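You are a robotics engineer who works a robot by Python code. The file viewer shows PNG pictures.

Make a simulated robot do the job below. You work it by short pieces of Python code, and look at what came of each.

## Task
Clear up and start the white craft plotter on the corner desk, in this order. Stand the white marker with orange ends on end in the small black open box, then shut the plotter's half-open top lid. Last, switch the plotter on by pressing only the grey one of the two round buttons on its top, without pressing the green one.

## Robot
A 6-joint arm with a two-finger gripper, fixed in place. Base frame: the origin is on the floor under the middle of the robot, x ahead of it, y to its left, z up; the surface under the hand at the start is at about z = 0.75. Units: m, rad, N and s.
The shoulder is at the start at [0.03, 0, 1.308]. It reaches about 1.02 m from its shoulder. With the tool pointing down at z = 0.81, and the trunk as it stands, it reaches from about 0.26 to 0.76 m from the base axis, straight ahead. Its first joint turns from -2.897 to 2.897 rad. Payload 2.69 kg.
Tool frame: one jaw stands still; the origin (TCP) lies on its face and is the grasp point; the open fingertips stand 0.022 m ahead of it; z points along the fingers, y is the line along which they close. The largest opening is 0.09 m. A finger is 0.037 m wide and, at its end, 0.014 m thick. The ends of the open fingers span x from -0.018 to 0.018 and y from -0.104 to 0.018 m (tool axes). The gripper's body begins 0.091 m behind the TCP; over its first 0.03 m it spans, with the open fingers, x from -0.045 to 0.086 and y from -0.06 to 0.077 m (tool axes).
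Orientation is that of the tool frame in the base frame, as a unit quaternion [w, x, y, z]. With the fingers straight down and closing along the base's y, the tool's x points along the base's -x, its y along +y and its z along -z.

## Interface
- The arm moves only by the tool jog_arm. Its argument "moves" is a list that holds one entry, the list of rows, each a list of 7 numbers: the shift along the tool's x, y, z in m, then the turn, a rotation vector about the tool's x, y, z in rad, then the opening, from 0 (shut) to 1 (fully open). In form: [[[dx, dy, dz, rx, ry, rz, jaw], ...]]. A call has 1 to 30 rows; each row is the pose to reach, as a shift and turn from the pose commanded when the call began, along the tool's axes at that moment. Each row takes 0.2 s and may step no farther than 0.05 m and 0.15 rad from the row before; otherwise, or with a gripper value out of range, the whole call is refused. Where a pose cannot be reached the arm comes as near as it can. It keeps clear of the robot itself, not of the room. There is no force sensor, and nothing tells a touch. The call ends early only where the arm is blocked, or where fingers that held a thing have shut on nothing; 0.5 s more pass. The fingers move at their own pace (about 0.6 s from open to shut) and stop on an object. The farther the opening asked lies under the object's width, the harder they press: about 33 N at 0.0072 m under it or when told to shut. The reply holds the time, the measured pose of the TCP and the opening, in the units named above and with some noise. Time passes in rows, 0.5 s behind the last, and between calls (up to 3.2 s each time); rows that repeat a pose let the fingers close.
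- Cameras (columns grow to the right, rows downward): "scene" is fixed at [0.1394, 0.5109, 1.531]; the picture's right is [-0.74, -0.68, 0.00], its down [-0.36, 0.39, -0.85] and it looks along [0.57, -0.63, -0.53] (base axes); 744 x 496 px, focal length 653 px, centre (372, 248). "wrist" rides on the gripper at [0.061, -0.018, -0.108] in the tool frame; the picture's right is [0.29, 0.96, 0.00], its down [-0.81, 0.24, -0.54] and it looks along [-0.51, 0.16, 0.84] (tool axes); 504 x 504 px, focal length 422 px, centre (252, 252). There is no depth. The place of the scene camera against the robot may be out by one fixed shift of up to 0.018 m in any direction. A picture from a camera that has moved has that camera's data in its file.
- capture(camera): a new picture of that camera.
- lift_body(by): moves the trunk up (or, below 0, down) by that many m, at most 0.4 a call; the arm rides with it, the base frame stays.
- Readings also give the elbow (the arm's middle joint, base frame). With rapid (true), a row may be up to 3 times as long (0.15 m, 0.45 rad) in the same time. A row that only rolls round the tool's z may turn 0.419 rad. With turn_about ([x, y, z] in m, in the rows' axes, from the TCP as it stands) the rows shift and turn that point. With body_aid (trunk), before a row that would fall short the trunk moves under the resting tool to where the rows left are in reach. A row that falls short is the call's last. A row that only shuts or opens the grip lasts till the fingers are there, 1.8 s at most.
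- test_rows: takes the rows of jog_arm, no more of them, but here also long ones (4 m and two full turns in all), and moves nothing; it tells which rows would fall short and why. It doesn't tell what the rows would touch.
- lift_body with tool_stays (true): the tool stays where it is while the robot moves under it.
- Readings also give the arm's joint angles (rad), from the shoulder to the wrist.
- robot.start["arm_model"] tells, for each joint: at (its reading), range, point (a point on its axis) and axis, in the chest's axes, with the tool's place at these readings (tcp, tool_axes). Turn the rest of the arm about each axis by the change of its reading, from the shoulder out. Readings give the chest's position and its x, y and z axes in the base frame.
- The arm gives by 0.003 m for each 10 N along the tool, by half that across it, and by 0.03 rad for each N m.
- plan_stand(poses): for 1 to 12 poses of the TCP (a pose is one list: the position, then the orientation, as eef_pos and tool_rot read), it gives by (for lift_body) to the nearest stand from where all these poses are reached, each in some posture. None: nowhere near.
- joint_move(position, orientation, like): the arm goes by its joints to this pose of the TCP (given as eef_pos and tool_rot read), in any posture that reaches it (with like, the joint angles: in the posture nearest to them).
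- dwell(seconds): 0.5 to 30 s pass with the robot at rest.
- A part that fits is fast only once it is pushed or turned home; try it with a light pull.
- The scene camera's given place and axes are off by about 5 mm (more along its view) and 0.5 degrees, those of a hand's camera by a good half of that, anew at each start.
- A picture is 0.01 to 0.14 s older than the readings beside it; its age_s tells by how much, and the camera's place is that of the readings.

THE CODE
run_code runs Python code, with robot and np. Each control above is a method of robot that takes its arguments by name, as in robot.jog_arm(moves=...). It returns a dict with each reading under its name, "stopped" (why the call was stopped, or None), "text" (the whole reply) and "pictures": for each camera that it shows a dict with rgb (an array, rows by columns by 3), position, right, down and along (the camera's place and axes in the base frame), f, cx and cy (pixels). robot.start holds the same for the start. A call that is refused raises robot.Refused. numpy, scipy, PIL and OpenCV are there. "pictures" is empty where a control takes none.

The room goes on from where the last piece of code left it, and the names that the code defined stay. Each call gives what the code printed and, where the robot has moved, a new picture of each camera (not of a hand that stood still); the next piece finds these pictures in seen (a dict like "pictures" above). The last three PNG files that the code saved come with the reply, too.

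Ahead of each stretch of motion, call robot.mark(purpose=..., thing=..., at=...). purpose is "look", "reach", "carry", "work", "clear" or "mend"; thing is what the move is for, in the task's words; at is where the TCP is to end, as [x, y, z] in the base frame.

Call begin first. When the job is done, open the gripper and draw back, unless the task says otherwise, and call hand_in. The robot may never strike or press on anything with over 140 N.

Request:
begin()

```text
The code runs in /workdir/runs/start0.
clock: 0.0
eef_pos: [0.5633, 0.1866, 1.3065]
tool_rot: [-0.001, 0.0, 1.0, -0.001]
finger_gap: 0.09
joint angles: [-0.337, 0.422, 0.0, 1.56, 0.0, 1.155, 0.337]
elbow: [0.2216, 0.0645, 1.6613]
trunk travel left (down, up): [-0.377, 0.163]
chest position: [0.0045, 0.0014, 1.3064]
chest axes: [[1.0, 0.0004, -0.0029], [-0.0004, 1.0, -0.0009], [0.0029, 0.0009, 1.0]]
at 0 s; pictures: scene, wrist
```

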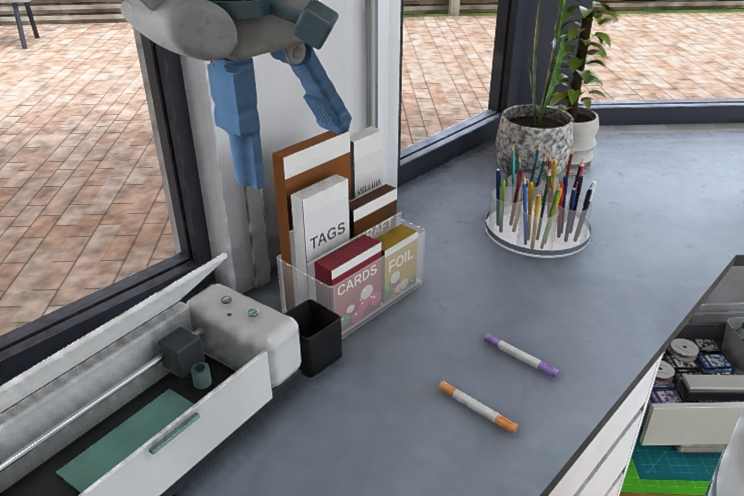

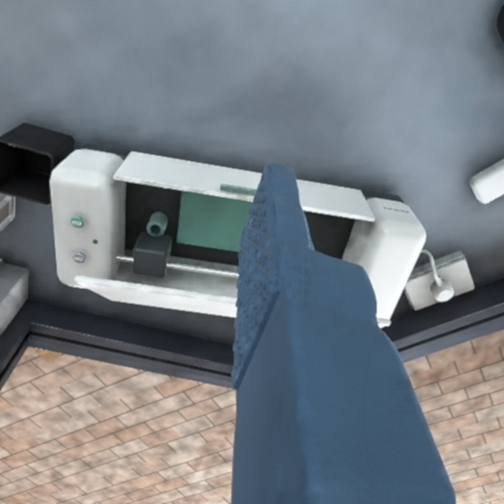

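```python
import pprint
s=robot.start
for k,v in s.items():
    if k!='pictures': print(k, v)
for c,p in s['pictures'].items():
    print(c,{k:v for k,v in p.items() if k!='rgb'})
from PIL import Image
def save(p,name,box=None,sc=2):
    im=Image.fromarray(p['rgb'])
    if box: im=im.crop(box)
    im=im.resize((int(im.width*sc),int(im.height*sc)),Image.LANCZOS); im.save(name)
save(s['pictures']['scene'],'a.png',None,2)
save(s['pictures']['wrist'],'b.png',None,2.5)
```

```text
stopped None
text clock: 0.0
eef_pos: [0.5633, 0.1866, 1.3065]
tool_rot: [-0.001, 0.0, 1.0, -0.001]
finger_gap: 0.09
joint angles: [-0.337, 0.422, 0.0, 1.56, 0.0, 1.155, 0.337]
elbow: [0.2216, 0.0645, 1.6613]
trunk travel left (down, up): [-0.377, 0.163]
chest position: [0.0045, 0.0014, 1.3064]
chest axes: [[1.0, 0.0004, -0.0029], [-0.0004, 1.0, -0.0009], [0.0029, 0.0009, 1.0]]
clock 0.0
eef_pos [0.5633, 0.1866, 1.3065]
tool_rot [-0.001, 0.0, 1.0, -0.001]
finger_gap 0.09
joint angles [-0.337, 0.422, 0.0, 1.56, 0.0, 1.155, 0.337]
elbow [0.2216, 0.0645, 1.6613]
trunk travel left (down, up) [-0.377, 0.163]
chest position [0.0045, 0.0014, 1.3064]
chest axes [[1.0, 0.0004, -0.0029], [-0.0004, 1.0, -0.0009], [0.0029, 0.0009, 1.0]]
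arm_model {'at': [-0.33685, 0.42324, 0.0, 1.56032, -0.00087, 1.15628, 0.33667], 'range': [[-2.86234, 2.86234], [-1.46608, 2.05949], [0.0, 0.0], [0.03491, 2.56563], [-2.86234, 2.86234], [-2.00713, 2.00713], [-3.00197, 3.00197]], 'point': [[0.0267, -0.001, -0.1724], [0.0262, -0.0011, 0.0008], [0.073, 0.0153, 0.1118], [0.2164, 0.0655, 0.3549], [0.335, 0.1071, 0.3435], [0.5554, 0.1842, 0.2421], [0.5557, 0.1843, 0.1721]], 'axis': [[0.0029, 0.0009, -1.0], [-0.3304, 0.9438, -0.0002], [0.0, 0.0, 0.0], [-0.3304, 0.9438, -0.0002], [0.8657, 0.303, -0.3983], [-0.3307, 0.9437, -0.0009], [0.0049, 0.0008, -1.0]], 'slides': [False, False, False, False, False, False, False], 'tcp': [0.5565, 0.1844, 0.0041], 'tool_axes': [[-1.0, -0.0004, -0.0049], [-0.0005, 1.0, 0.0008], [0.0049, 0.0008, -1.0]]}
scene {'position': array([0.1394, 0.5109, 1.531 ]), 'right': array([-0.7371, -0.6757,  0.    ]), 'down': array([-0.358 ,  0.3906, -0.8481]), 'along': array([ 0.5731, -0.6252, -0.5298]), 'f': 652.6, 'cx': 372.0, 'cy': 248.0, 'age_s': 0.034}
wrist {'position': array([0.5033, 0.1697, 1.415 ]), 'right': array([-0.2883,  0.9576, -0.0015]), 'down': array([0.8086, 0.2443, 0.5353]), 'along': array([ 0.5129,  0.1531, -0.8447]), 'f': 422.5, 'cx': 252.0, 'cy': 252.0, 'age_s': 0.033}
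at 0 s; pictures: a.png, b.png
```

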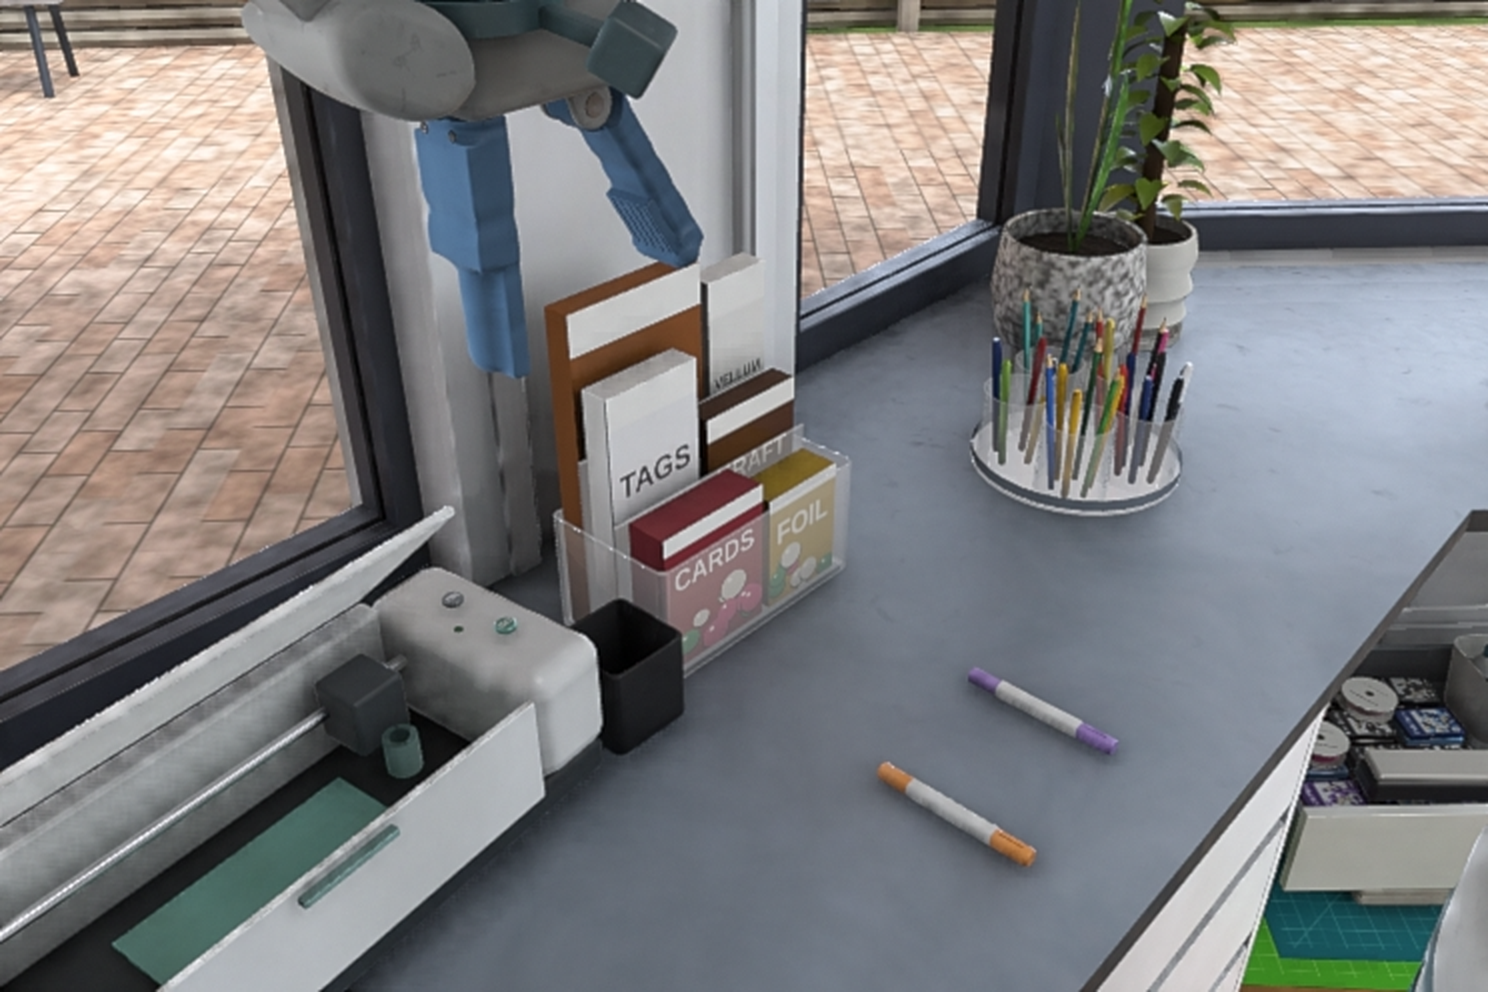

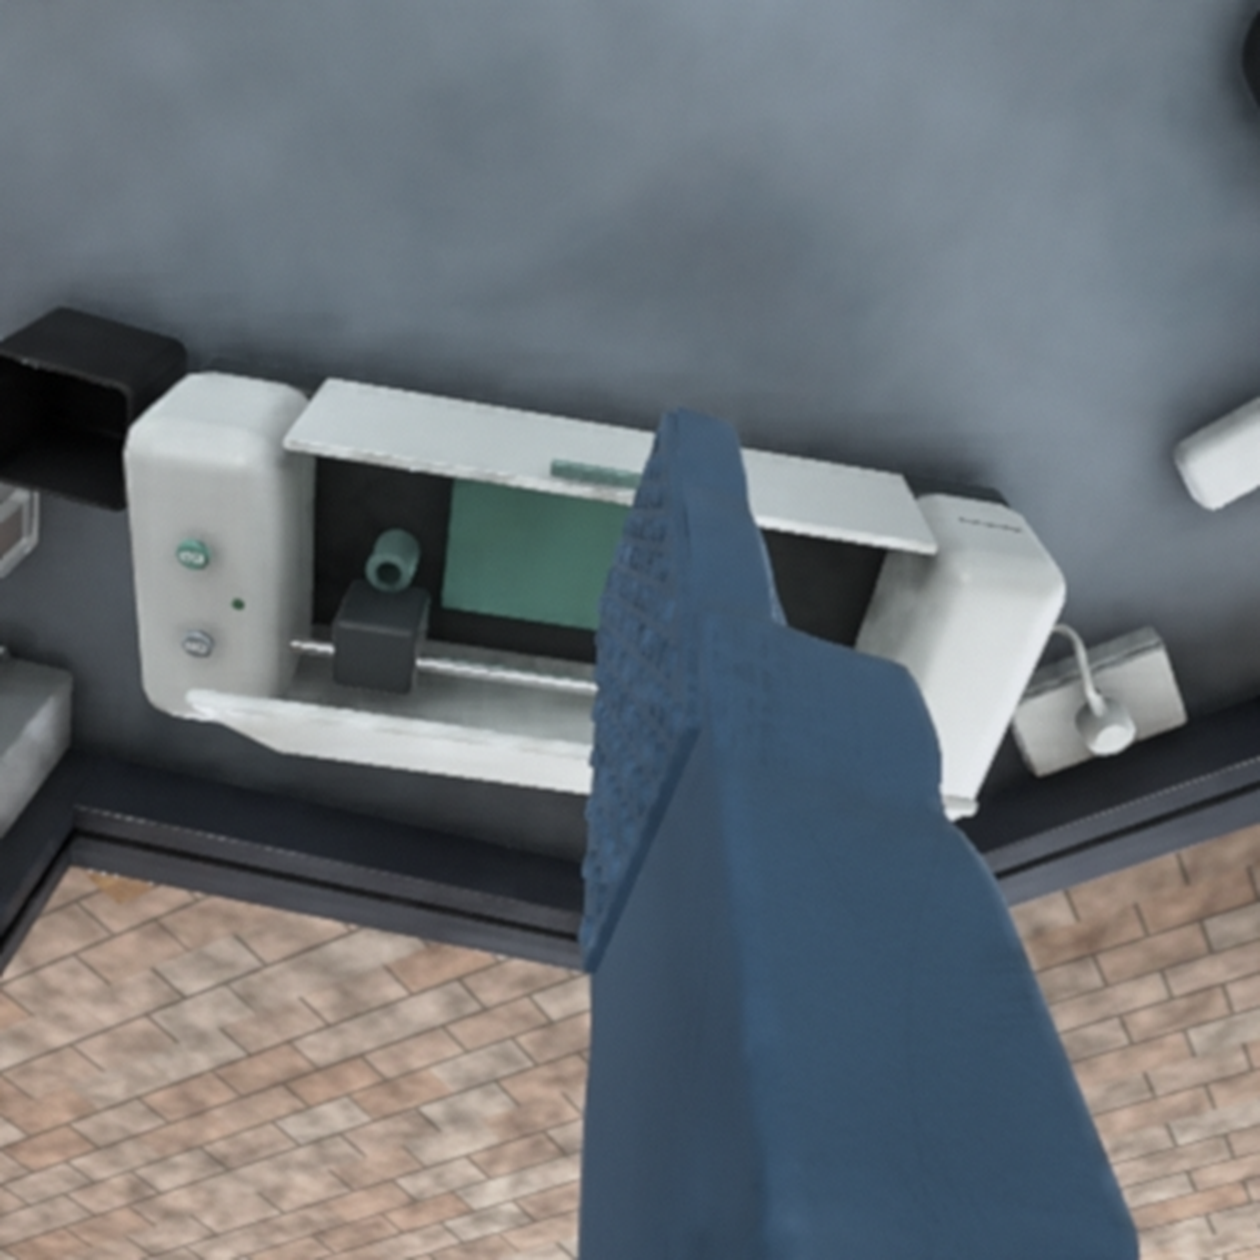

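```python
S0=s['pictures']['scene'];W0=s['pictures']['wrist']
from PIL import ImageDraw
def grid(p,name,box,sc=6,step=10,pts=None):
    im=Image.fromarray(p['rgb']).crop(box)
    im=im.resize((im.width*sc,im.height*sc),Image.BICUBIC); d=ImageDraw.Draw(im)
    for x in range((box[0]//step+1)*step,box[2],step):
        X=(x-box[0]+.5)*sc; d.line([X,0,X,8],fill=(255,255,0)); d.text((X-8,10),str(x),fill=(255,255,0))
        for y in range((box[1]//step+1)*step,box[3],step):
            Y=(y-box[1]+.5)*sc; d.point([X,Y],fill=(255,0,0));d.point([X+1,Y],fill=(255,0,0))
    for y in range((box[1]//step+1)*step,box[3],step):
        Y=(y-box[1]+.5)*sc; d.line([0,Y,8,Y],fill=(255,255,0)); d.text((10,Y-5),str(y),fill=(255,255,0))
    if pts is not None:
        for q in pts:
            u,v=proj(p,q); X=(u-box[0]+.5)*sc;Y=(v-box[1]+.5)*sc
            d.ellipse([X-3,Y-3,X+3,Y+3],outline=(0,255,255))
    im.save(name)
def ray(p,u,v):
    d=p['along']+p['right']*(u+.5-p['cx'])/p['f']+p['down']*(v+.5-p['cy'])/p['f']
    return np.array(p['position']),d/np.linalg.norm(d)
def proj(p,q):
    r=np.array(q)-p['position'];z=r@p['along']
    return np.array([p['cx']+p['f']*(r@p['right'])/z-.5,p['cy']+p['f']*(r@p['down'])/z-.5])
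def onz(p,u,v,z):
    o,d=ray(p,u,v);return o+d*(z-o[2])/d[2]
def tri(*obs):
    A=np.zeros((3,3));b=np.zeros(3);rs=[ray(*o) for o in obs]
    for o,d in rs:
        M=np.eye(3)-np.outer(d,d);A+=M;b+=M@o
    x=np.linalg.solve(A,b)
    return x.round(4),[round(float(np.linalg.norm(np.cross(x-o,d))),4) for o,d in rs]
grid(S0,'a.png',(170,240,360,420),7)
grid(W0,'b.png',(0,110,190,310),6)
grid(S0,'c.png',(420,320,580,450),7)
```

```text
at 0 s; pictures: a.png, b.png, c.png
```

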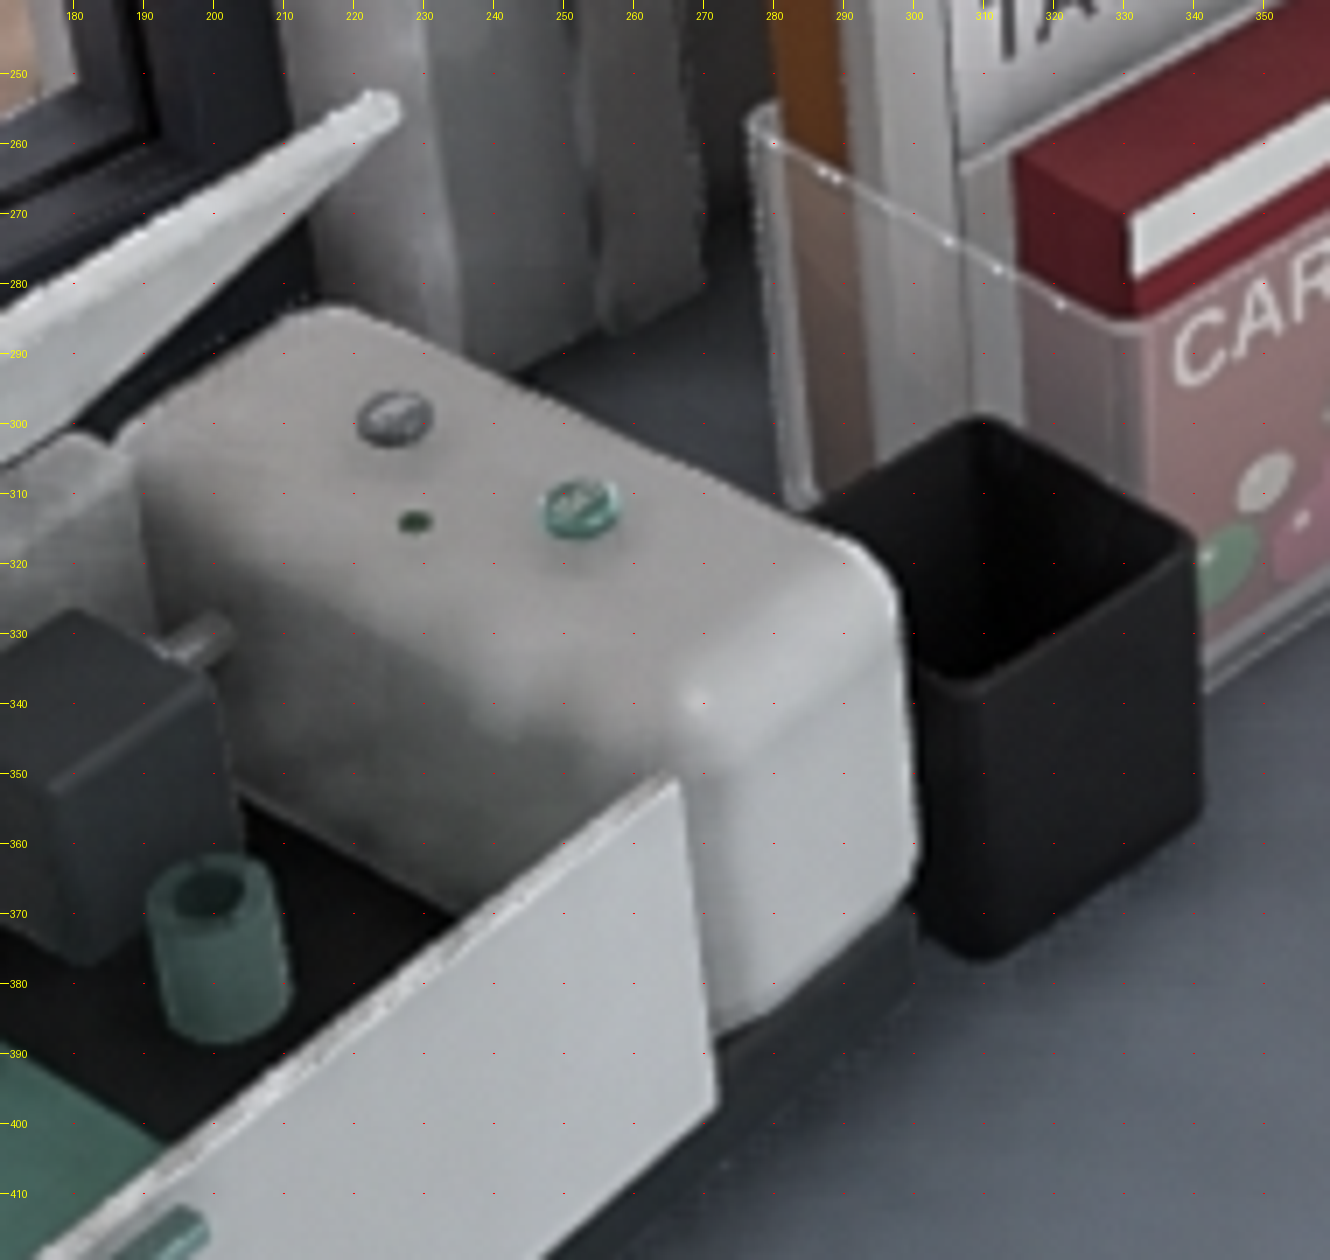

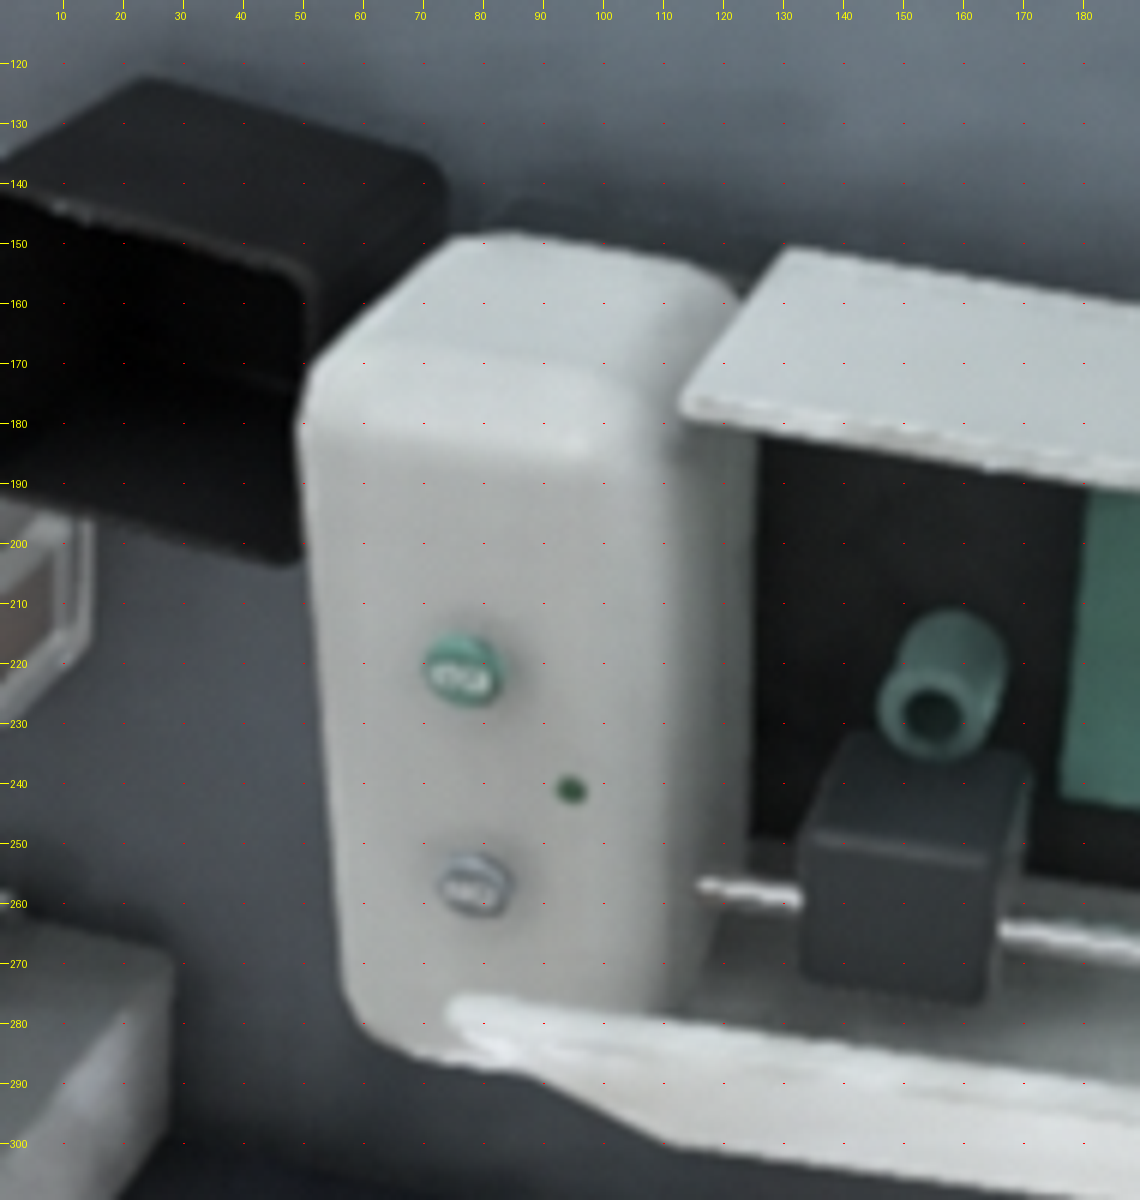

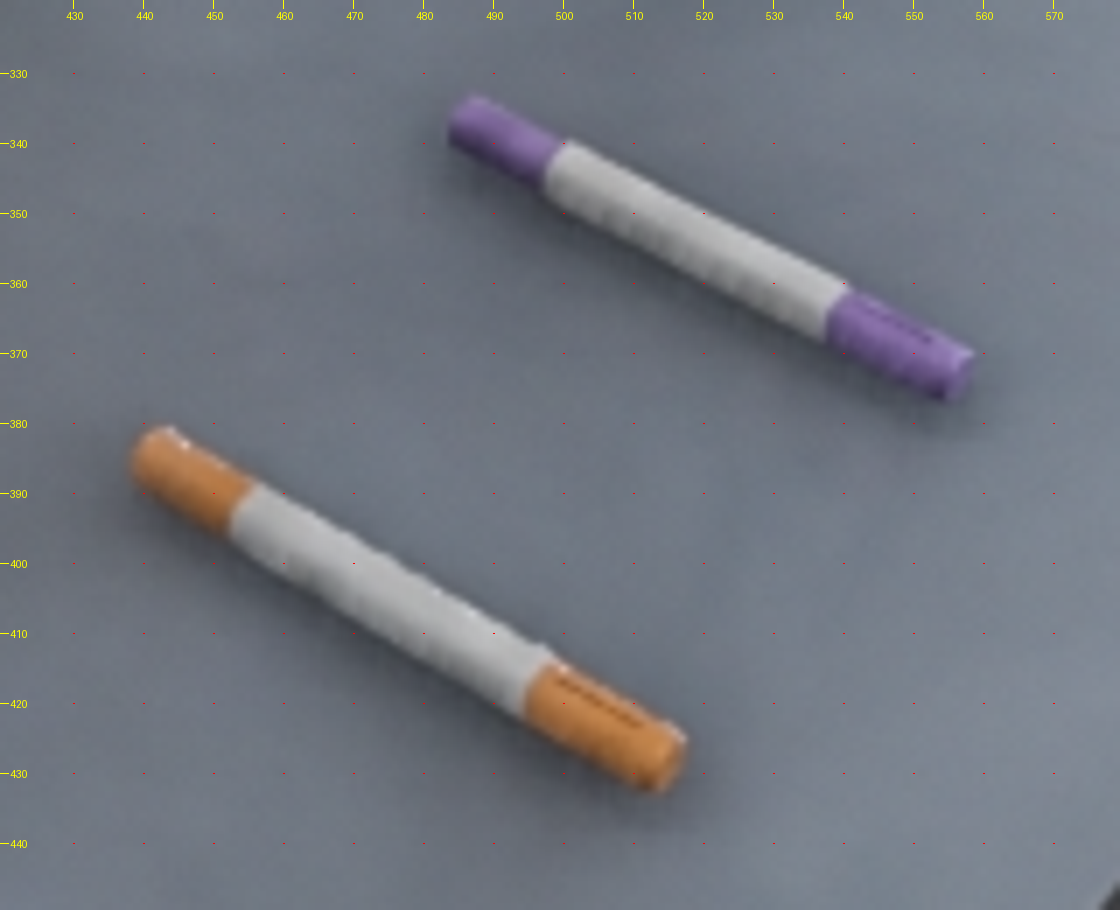

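```python
np.set_printoptions(precision=4,suppress=True)
F={'grey':((225.8,298.7),(78.2,257.7)),'green':((252.3,311.3),(76.3,222.3)),'led':((228.7,314.1),(94.6,241.1)),
'lidcorner':((224.5,255),(76,278)),'doortop':((265.8,350.5),(113.5,177.5)),'doorbot':((272,397.5),(130.5,151)),
'holder':((199.3,367),(154.7,228.7)),'boxfrontleft_top':((307,338),(51,155)),'boxFL_bot':((309,377),(73,136)),'boxFR_bot':((341,355),(23,122)),
'mat':((170.3,389),(176.5,242.5))}
for k,(a,b) in F.items(): print(k,tri((S0,*a),(W0,*b)))
for z in (0.75,0.758):
    print(onz(S0,440.5,384,z),onz(S0,515,429,z),onz(S0,485,336.5,z),onz(S0,557,373.5,z))
print('box bottom',onz(S0,309,377,.75),onz(S0,341,355,.75),onz(W0,73,136,.75),onz(W0,23,122,.75))
grid(S0,'a.png',(110,0,370,210),5,pts=[s['eef_pos'],np.array(s['eef_pos'])+[0,0,-.022]])
grid(W0,'b.png',(220,150,504,350),5)
grid(S0,'c.png',(0,240,280,496),5)
```

```text
grey (array([0.9266, 0.0163, 0.8673]), [0.0023, 0.0023])
green (array([0.8617, 0.0101, 0.8708]), [0.0026, 0.0026])
led (array([0.8903, 0.0374, 0.8654]), [0.0025, 0.0025])
lidcorner (array([0.8495, 0.0556, 1.0074]), [0.0025, 0.0025])
doortop (array([0.7798, 0.0514, 0.861 ]), [0.0019, 0.0019])
doorbot (array([0.7756, 0.0514, 0.7638]), [0.0028, 0.0028])
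holder (array([0.875 , 0.1158, 0.8113]), [0.0018, 0.0018])
boxfrontleft_top (array([ 0.7943, -0.0485,  0.8166]), [0.0043, 0.0043])
boxFL_bot (array([ 0.7929, -0.0468,  0.73  ]), [0.005, 0.005])
boxFR_bot (array([ 0.7918, -0.125 ,  0.7313]), [0.0046, 0.0046])
mat (array([0.9211, 0.1523, 0.76  ]), [0.0008, 0.0008])
[ 0.6035 -0.1682  0.75  ] [ 0.4571 -0.1676  0.75  ] [ 0.6187 -0.3233  0.75  ] [ 0.471  -0.3245  0.75  ]
[ 0.5988 -0.1613  0.758 ] [ 0.4538 -0.1606  0.758 ] [ 0.6137 -0.3148  0.758 ] [ 0.4676 -0.3159  0.758 ]
box bottom [ 0.7801 -0.0294  0.75  ] [ 0.7793 -0.1065  0.75  ] [ 0.781 -0.044  0.75 ] [ 0.781  -0.1204  0.75  ]
at 0 s; pictures: a.png, b.png, c.png
```

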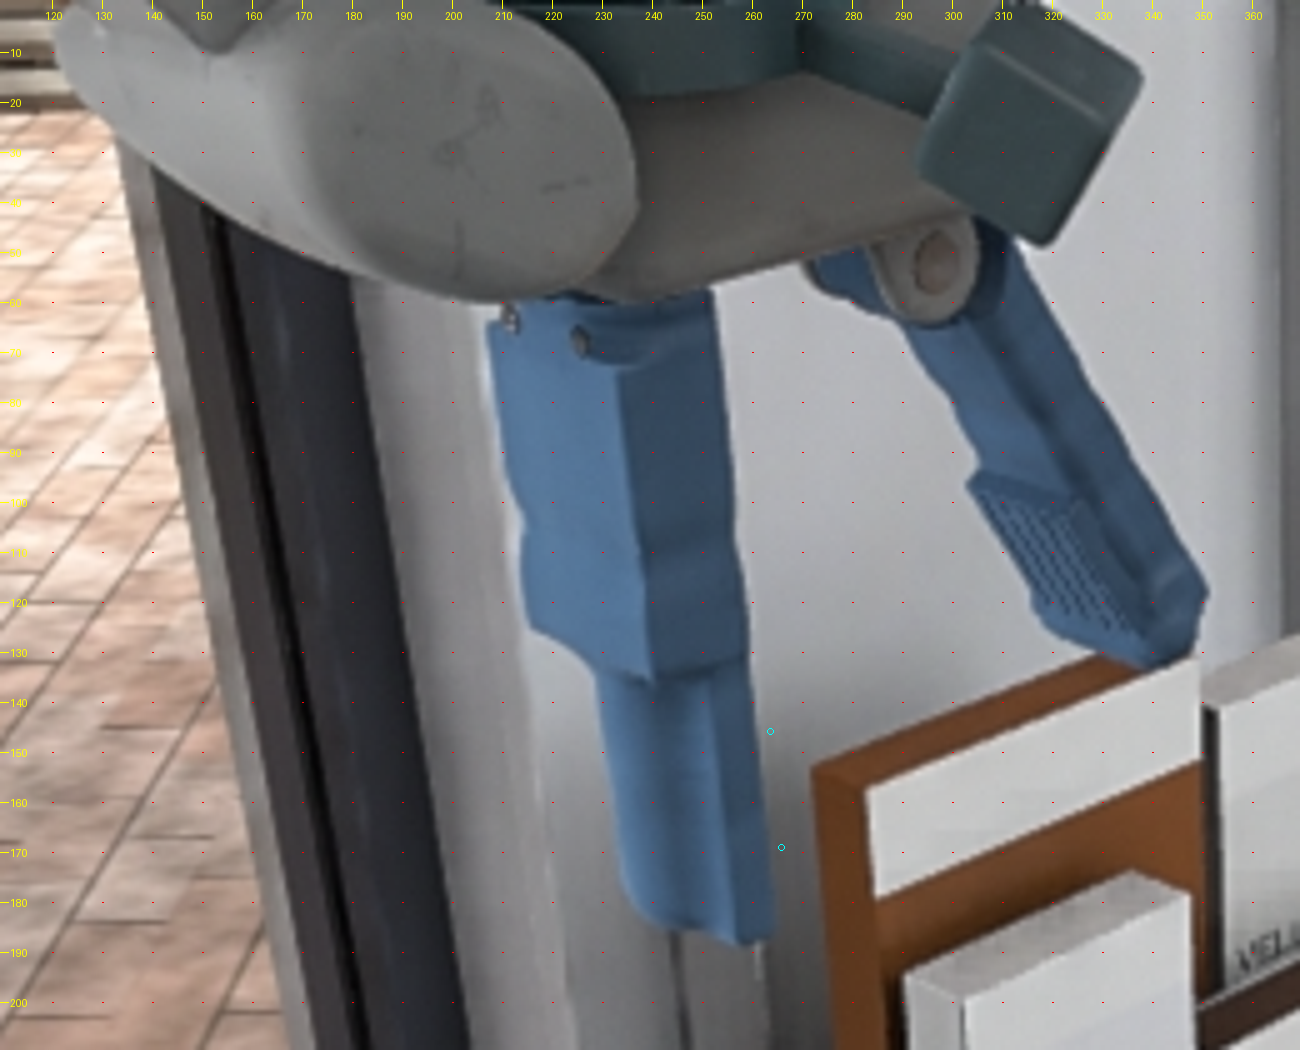

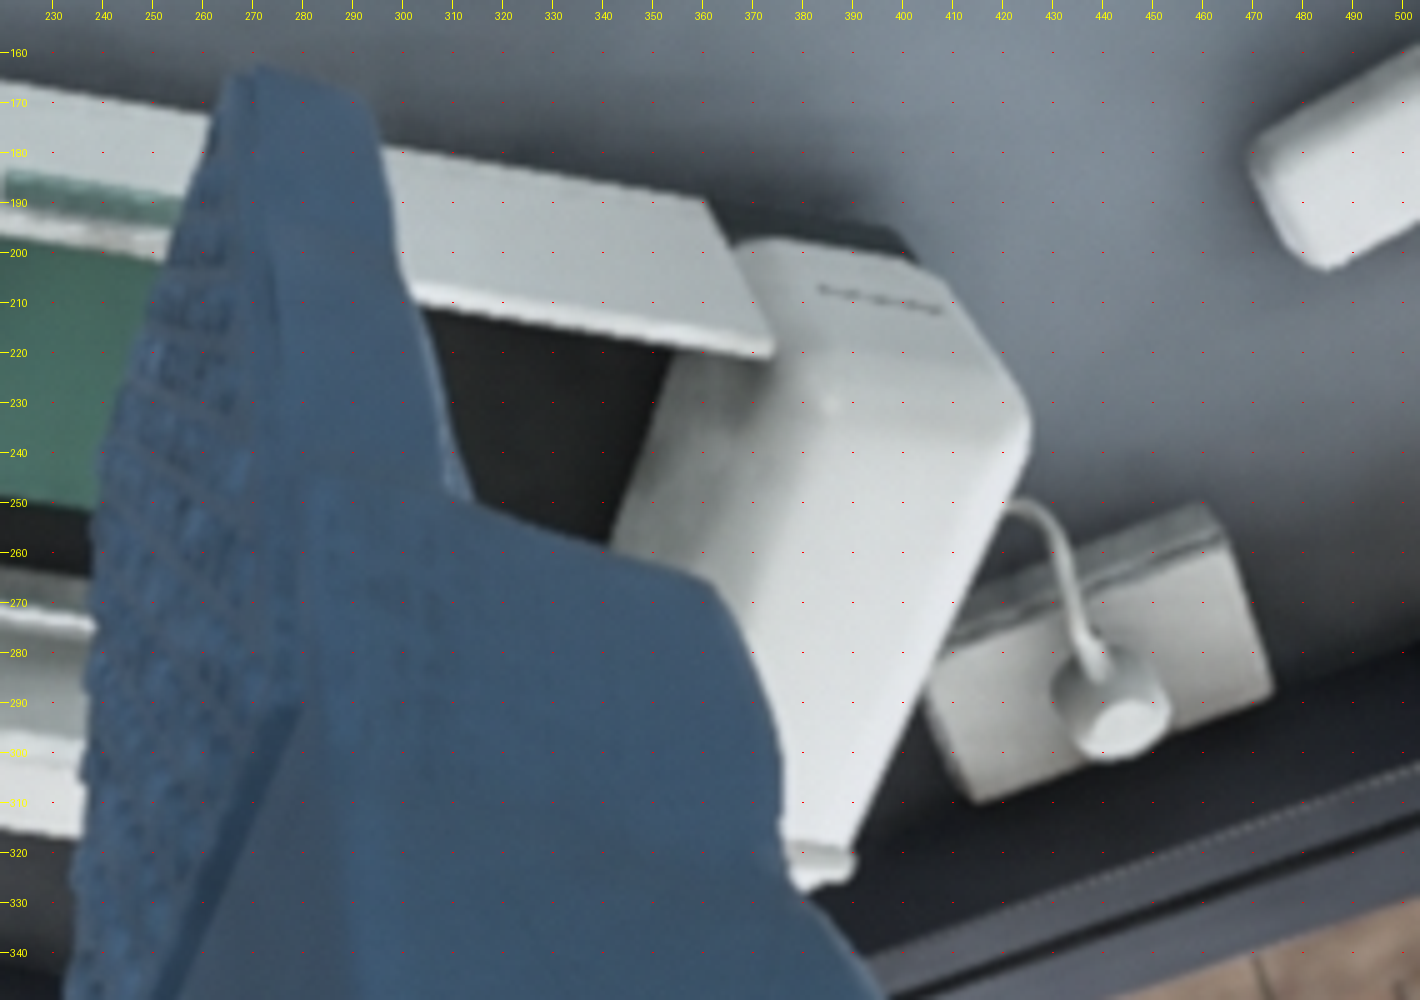

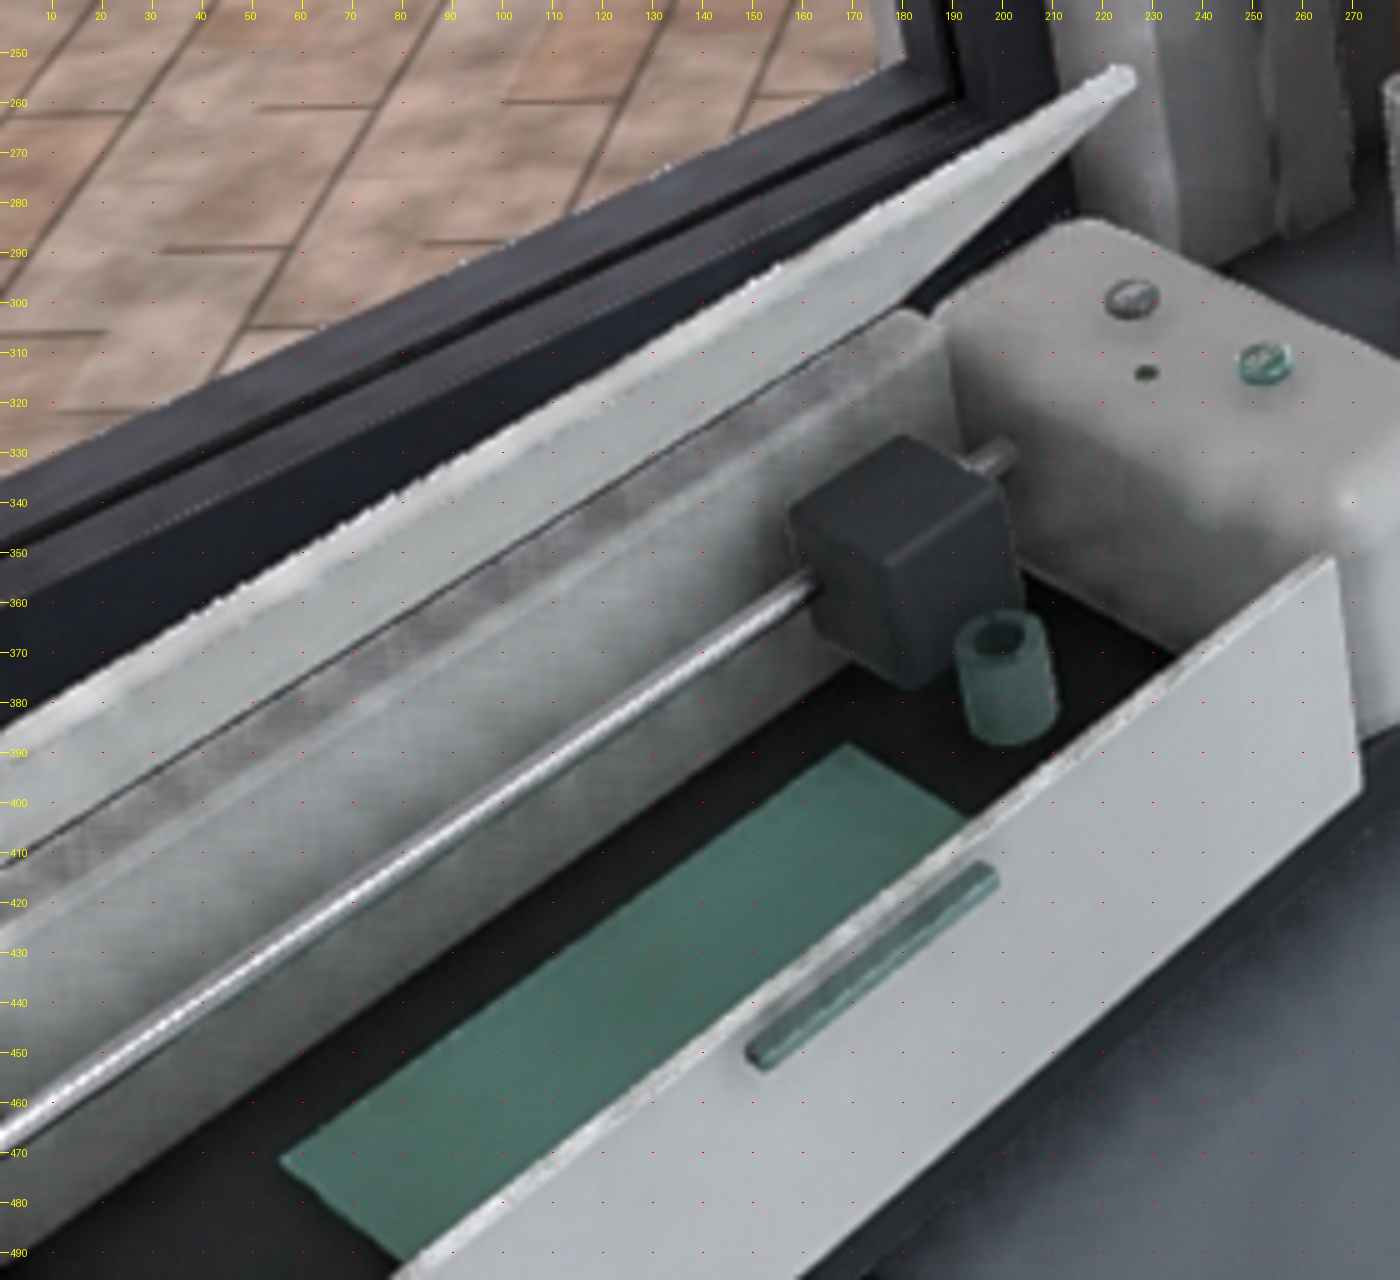

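```python
from scipy.spatial.transform import Rotation as R, Slerp
from scipy.optimize import least_squares
AM=s['arm_model']
def q2R(q): return R.from_quat([q[1],q[2],q[3],q[0]])
def R2q(r):
    q=r.as_quat();return [float(q[3]),float(q[0]),float(q[1]),float(q[2])]
def fk(q,chest,cax):
    p=np.array(AM['tcp']);M=np.array(AM['tool_axes']).T
    for i in range(6,-1,-1):
        a=np.array(AM['axis'][i])
        if np.linalg.norm(a)<.5: continue
        r=R.from_rotvec(a/np.linalg.norm(a)*(q[i]-AM['at'][i])).as_matrix();c=np.array(AM['point'][i])
        p=c+r@(p-c);M=r@M
    C=np.array(cax).T
    return np.array(chest)+C@p,R.from_matrix(C@M)
print(fk(s['joint angles'],s['chest position'],s['chest axes'])[0])
def ik(p,r,q0,chest,cax=s['chest axes']):
    idx=[0,1,3,4,5,6]
    def f(x):
        q=np.zeros(7);q[idx]=x;pp,rr=fk(q,chest,cax)
        return np.r_[pp-p,.3*(rr*r.inv()).as_rotvec(),1e-4*(x-np.array(q0)[idx])]
    lo=np.array(AM['range'])[idx,0];hi=np.array(AM['range'])[idx,1]
    o=least_squares(f,np.clip(np.array(q0)[idx],lo+1e-3,hi-1e-3),bounds=(lo,hi));q=np.zeros(7);q[idx]=o.x
    return q,round(float(np.linalg.norm(o.fun[:6])),4)
DOWN=R.from_matrix(np.diag([-1,1,-1.]))
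def ori(fwd,yaw=0,roll=0):  # fwd: tip tilted forward (deg)
    return R.from_euler('z',yaw,degrees=True)*R.from_euler('x',roll,degrees=True)*R.from_euler('y',-fwd,degrees=True)*DOWN
print(ori(30).as_matrix())
poses=[((.585,-.165,.775),ori(-20)),((.80,-.075,.88),ori(70,-5)),((.80,-.075,1.0),ori(70,-5)),((.85,.17,1.05),ori(30,8)),((.78,.17,.91),ori(30,8)),((.915,.01,.91),ori(35,1)),((.915,.01,.91),ori(42,1))]
for dz in (0,-.12,-.2):
    ch=np.array(s['chest position'])+[0,0,dz];print(dz)
    for p,r in poses: print('  ',*ik(np.array(p),r,s['joint angles'],ch))
print(robot.plan_stand(poses=[list(p)+R2q(r) for p,r in poses])['text'])
# finger geometry in wrist view
Rt=q2R(s['tool_rot']);P=np.array(s['eef_pos'])
pts=[P+Rt.apply(v) for v in [(0,0,0),(0,0,.022),(.018,0,.022),(-.018,0,.022),(.018,.014,.022),(.018,0,0),(-.018,0,0),(.01,0,.022),(-.01,0,.022)]]
grid(W0,'a.png',(200,130,400,400),5,pts=pts)
grid(S0,'b.png',(190,30,370,210),6,pts=pts)
```

```text
[0.5612 0.1864 1.3095]
[[-0.866  0.     0.5  ]
 [ 0.     1.     0.   ]
 [-0.5    0.    -0.866]]
0
   [ 0.2547  1.5407  0.      0.979  -0.1051  0.9633 -0.1795] 0.0
   [ 0.102   1.4662  0.      1.3944 -0.0169 -0.9406  0.0051] 0.0
   [ 0.1021  1.1856  0.      1.6263 -0.0176 -0.892   0.0062] 0.0
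   [-0.2146  1.154   0.      1.0176 -0.0868  0.4491  0.1435] 0.0
   [-0.2376  1.2544  0.      1.2589 -0.4315  0.1176  0.5141] 0.0
   [-0.0095  1.5901  0.      0.5098  0.0105  0.431  -0.0158] 0.0
   [-0.0093  1.52    0.      0.7205  0.0316  0.1683 -0.037 ] 0.0
-0.12
   [ 0.2547  1.2628  0.      1.2276 -0.103   0.9924 -0.1832] 0.0
   [ 0.1021  1.1856  0.      1.6263 -0.0176 -0.892   0.0062] 0.0
   [ 0.1021  0.9255  0.      1.7565 -0.0198 -0.7621  0.0095] 0.0
   [-0.2146  0.9919  0.      1.0079 -0.0648  0.6205  0.118 ] 0.0
   [-0.2376  1.0233  0.      1.3732 -0.2179  0.229   0.2976] 0.0
   [-0.0095  1.3097  0.      0.7724  0.0101  0.4488 -0.0154] 0.0
   [-0.0092  1.2599  0.      0.9351  0.025   0.2138 -0.0303] 0.0
-0.2
   [ 0.2547  1.1052  0.      1.316  -0.0988  1.0613 -0.1913] 0.0
   [ 0.1021  1.0098  0.      1.7237 -0.0188 -0.8136  0.008 ] 0.0
   [ 0.1021  0.7664  0.      1.7907 -0.023  -0.6373  0.0136] 0.0
   [-0.2146  0.9224  0.      0.9257 -0.054   0.772   0.104 ] 0.0
   [-0.2376  0.8924  0.      1.3906 -0.1474  0.3406  0.2242] 0.0
   [-0.0095  1.1842  0.      0.812   0.0086  0.5347 -0.0137] 0.0
   [-0.0092  1.1285  0.      0.9809  0.018   0.2993 -0.023 ] 0.0
by: None
at 0 s; pictures: scene, wrist, a.png, b.png
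```

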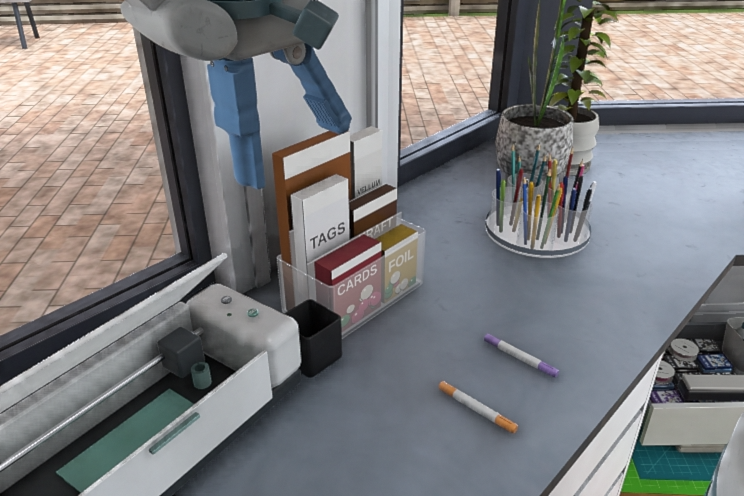

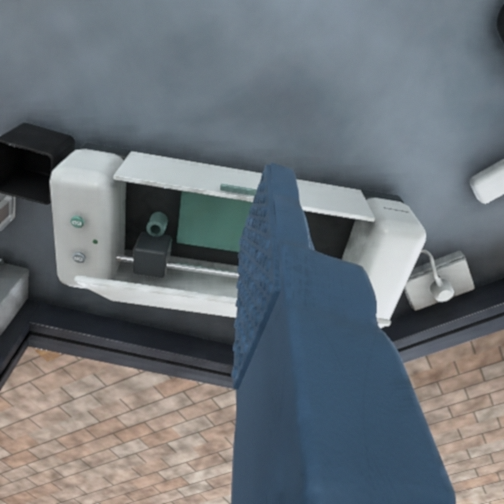

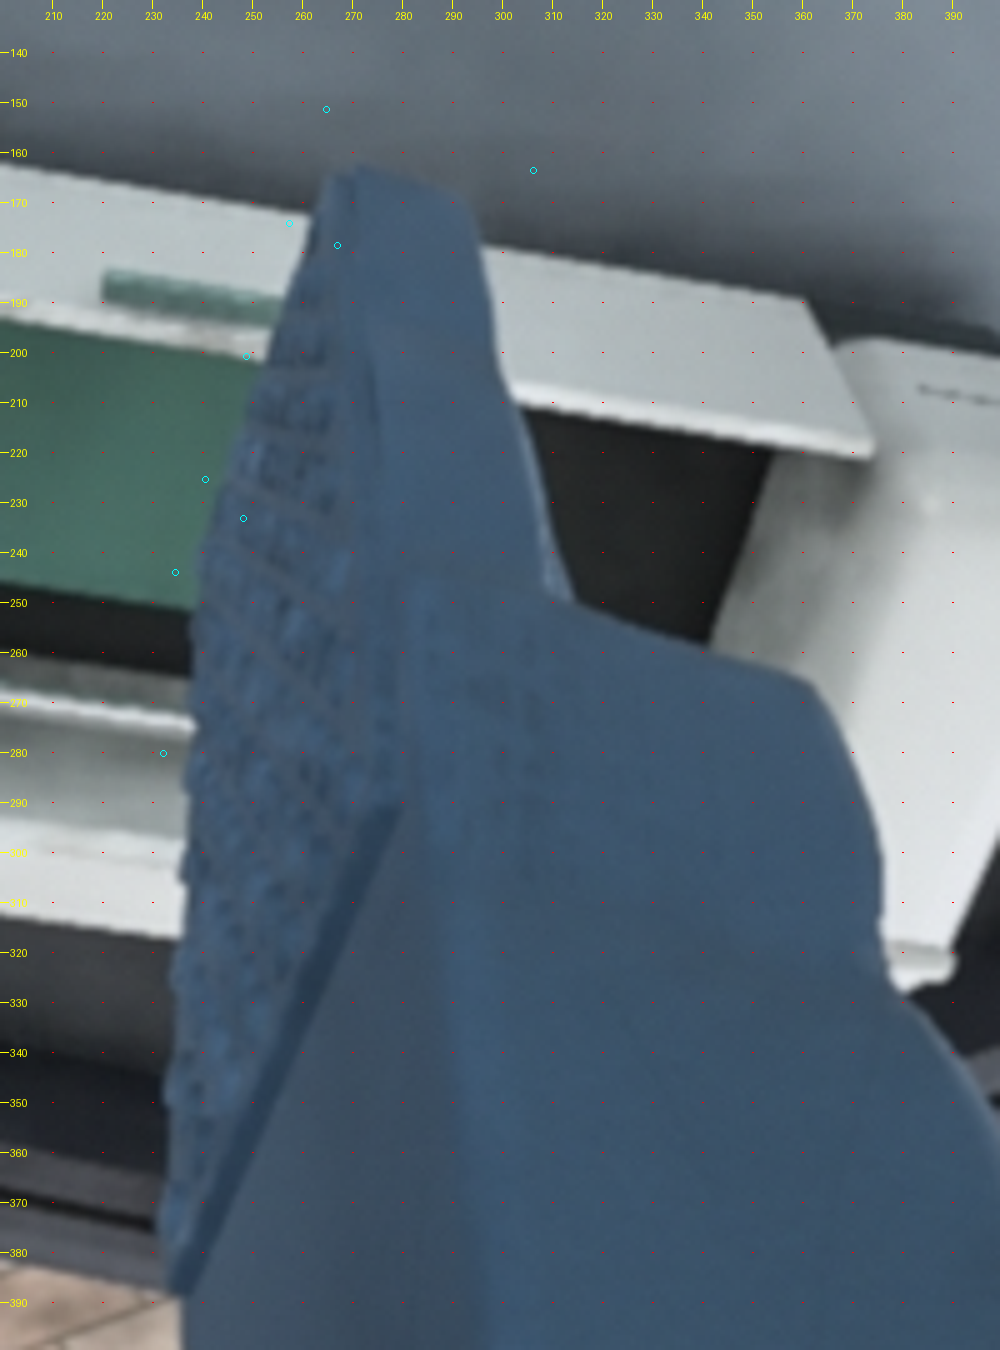

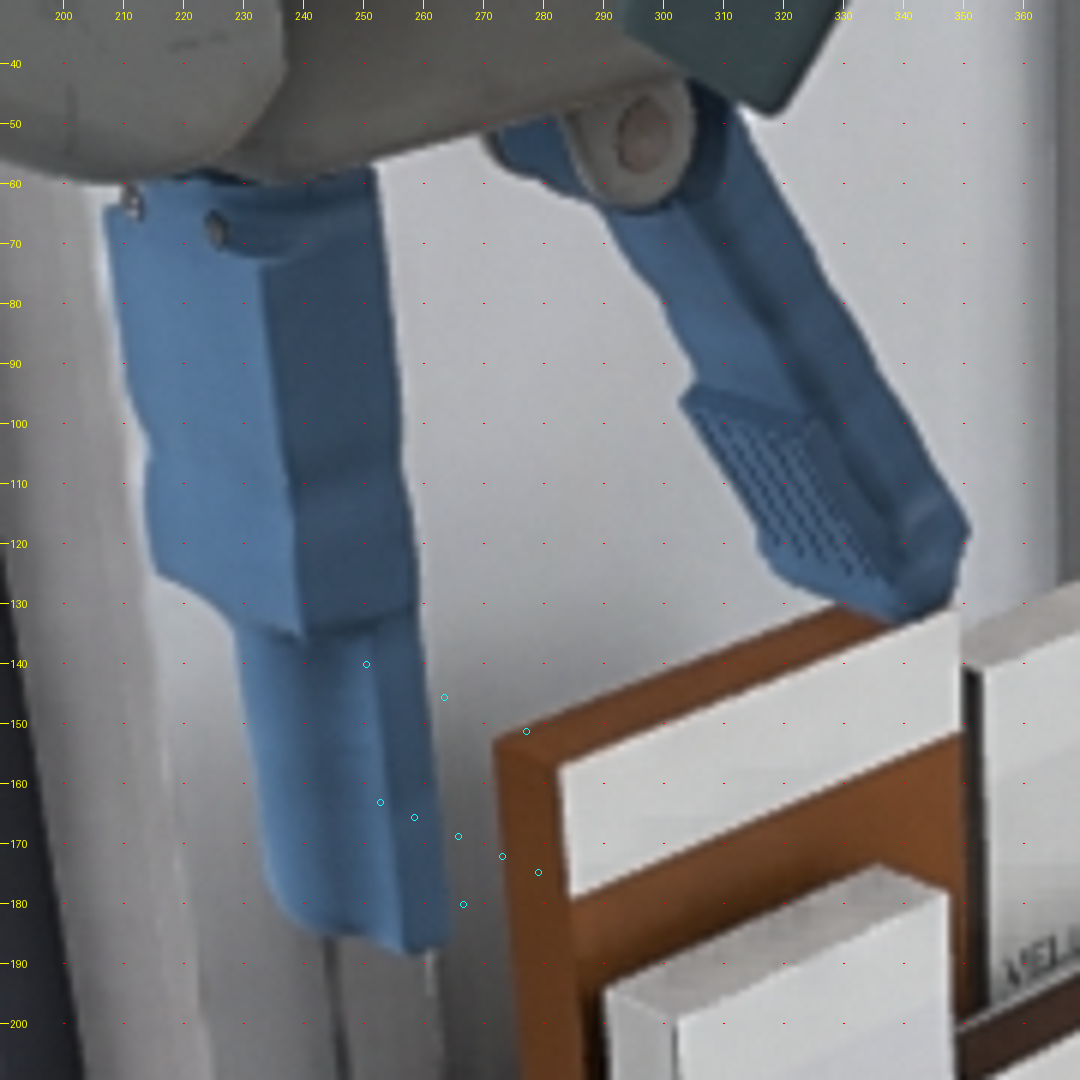

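```python
for p,r in poses: print(p,robot.plan_stand(poses=[list(p)+R2q(r)])['text'])
for f in (0,-10,-15,-20,-30): print(f,robot.plan_stand(poses=[[.585,-.175,.775]+R2q(ori(f))])['text'])
for f in (60,70,75,80,90): print(f,robot.plan_stand(poses=[[.8,-.075,.88]+R2q(ori(f,-5))])['text'])
for f in (25,30,35,45,55,65): print(f,robot.plan_stand(poses=[[.915,.01,.91]+R2q(ori(f,0))])['text'])
```

```text
(0.585, -0.165, 0.775) by: -0.3
(0.8, -0.075, 0.88) by: -0.1
(0.8, -0.075, 1.0) by: 0.0
(0.85, 0.17, 1.05) by: 0.0
(0.78, 0.17, 0.91) by: -0.1
(0.915, 0.01, 0.91) by: None
(0.915, 0.01, 0.91) by: -0.2
0 by: -0.1
-10 by: -0.2
-15 by: -0.3
-20 by: -0.3
-30 by: -0.3
60 by: -0.1
70 by: -0.1
75 by: -0.1
80 by: -0.1
90 by: -0.1
25 by: None
30 by: None
35 by: None
45 by: -0.2
55 by: -0.2
65 by: -0.3
at 0 s; pictures: scene, wrist
```

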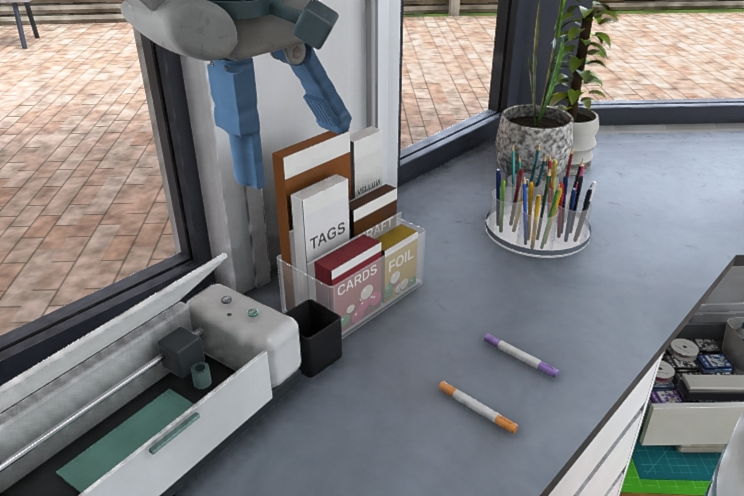

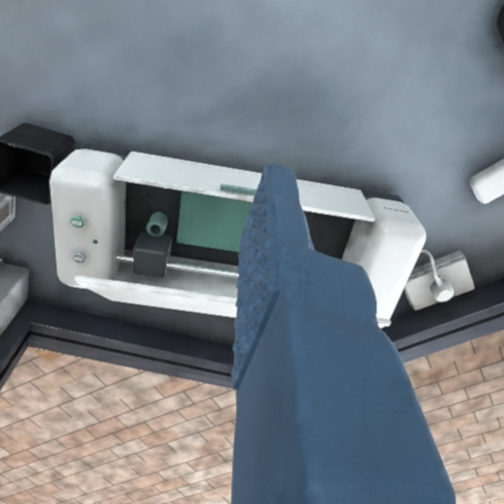

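```python
CP=np.array(s['eef_pos']);CR=q2R(s['tool_rot'])
def row(p,r,j,P0=None,R0=None):
    P0=CP if P0 is None else P0;R0=CR if R0 is None else R0
    return [float(x) for x in np.r_[R0.inv().apply(np.array(p)-P0),(R0.inv()*r).as_rotvec(),j]]
print(robot.test_rows(moves=[[row(p,r,1) for p,r in [poses[0],poses[2],poses[1]]]])['text'])
for f in (30,35,42):
    print(robot.test_rows(moves=[[row((.915,.01,.91),ori(f),1)]])['text'])
print(robot.plan_stand(poses=[[.585,-.175,.775]+R2q(ori(-15)),[.8,-.075,.88]+R2q(ori(75,-5)),[.85,.17,1.05]+R2q(ori(35,8)),[.78,.17,.91]+R2q(ori(35,8)),[.915,.01,.91]+R2q(ori(45))])['text'])
```

```text
would fall short: row 2, 3 (row 2: the arm can't take that pose from this posture; short by 0.173 m and 0.838 rad; another posture of the arm reaches the last pose; with body_aid the robot looks for a place from which the rows are in reach)
would fall short: row 1 (row 1: the arm is stretched; short by 0.008 m and 0.0 rad; the last pose is in reach with the trunk moved by -0.05 m; with body_aid the robot looks for a place from which the rows are in reach)
every row is in reach
every row is in reach
by: -0.2
at 0 s; pictures: scene, wrist
```

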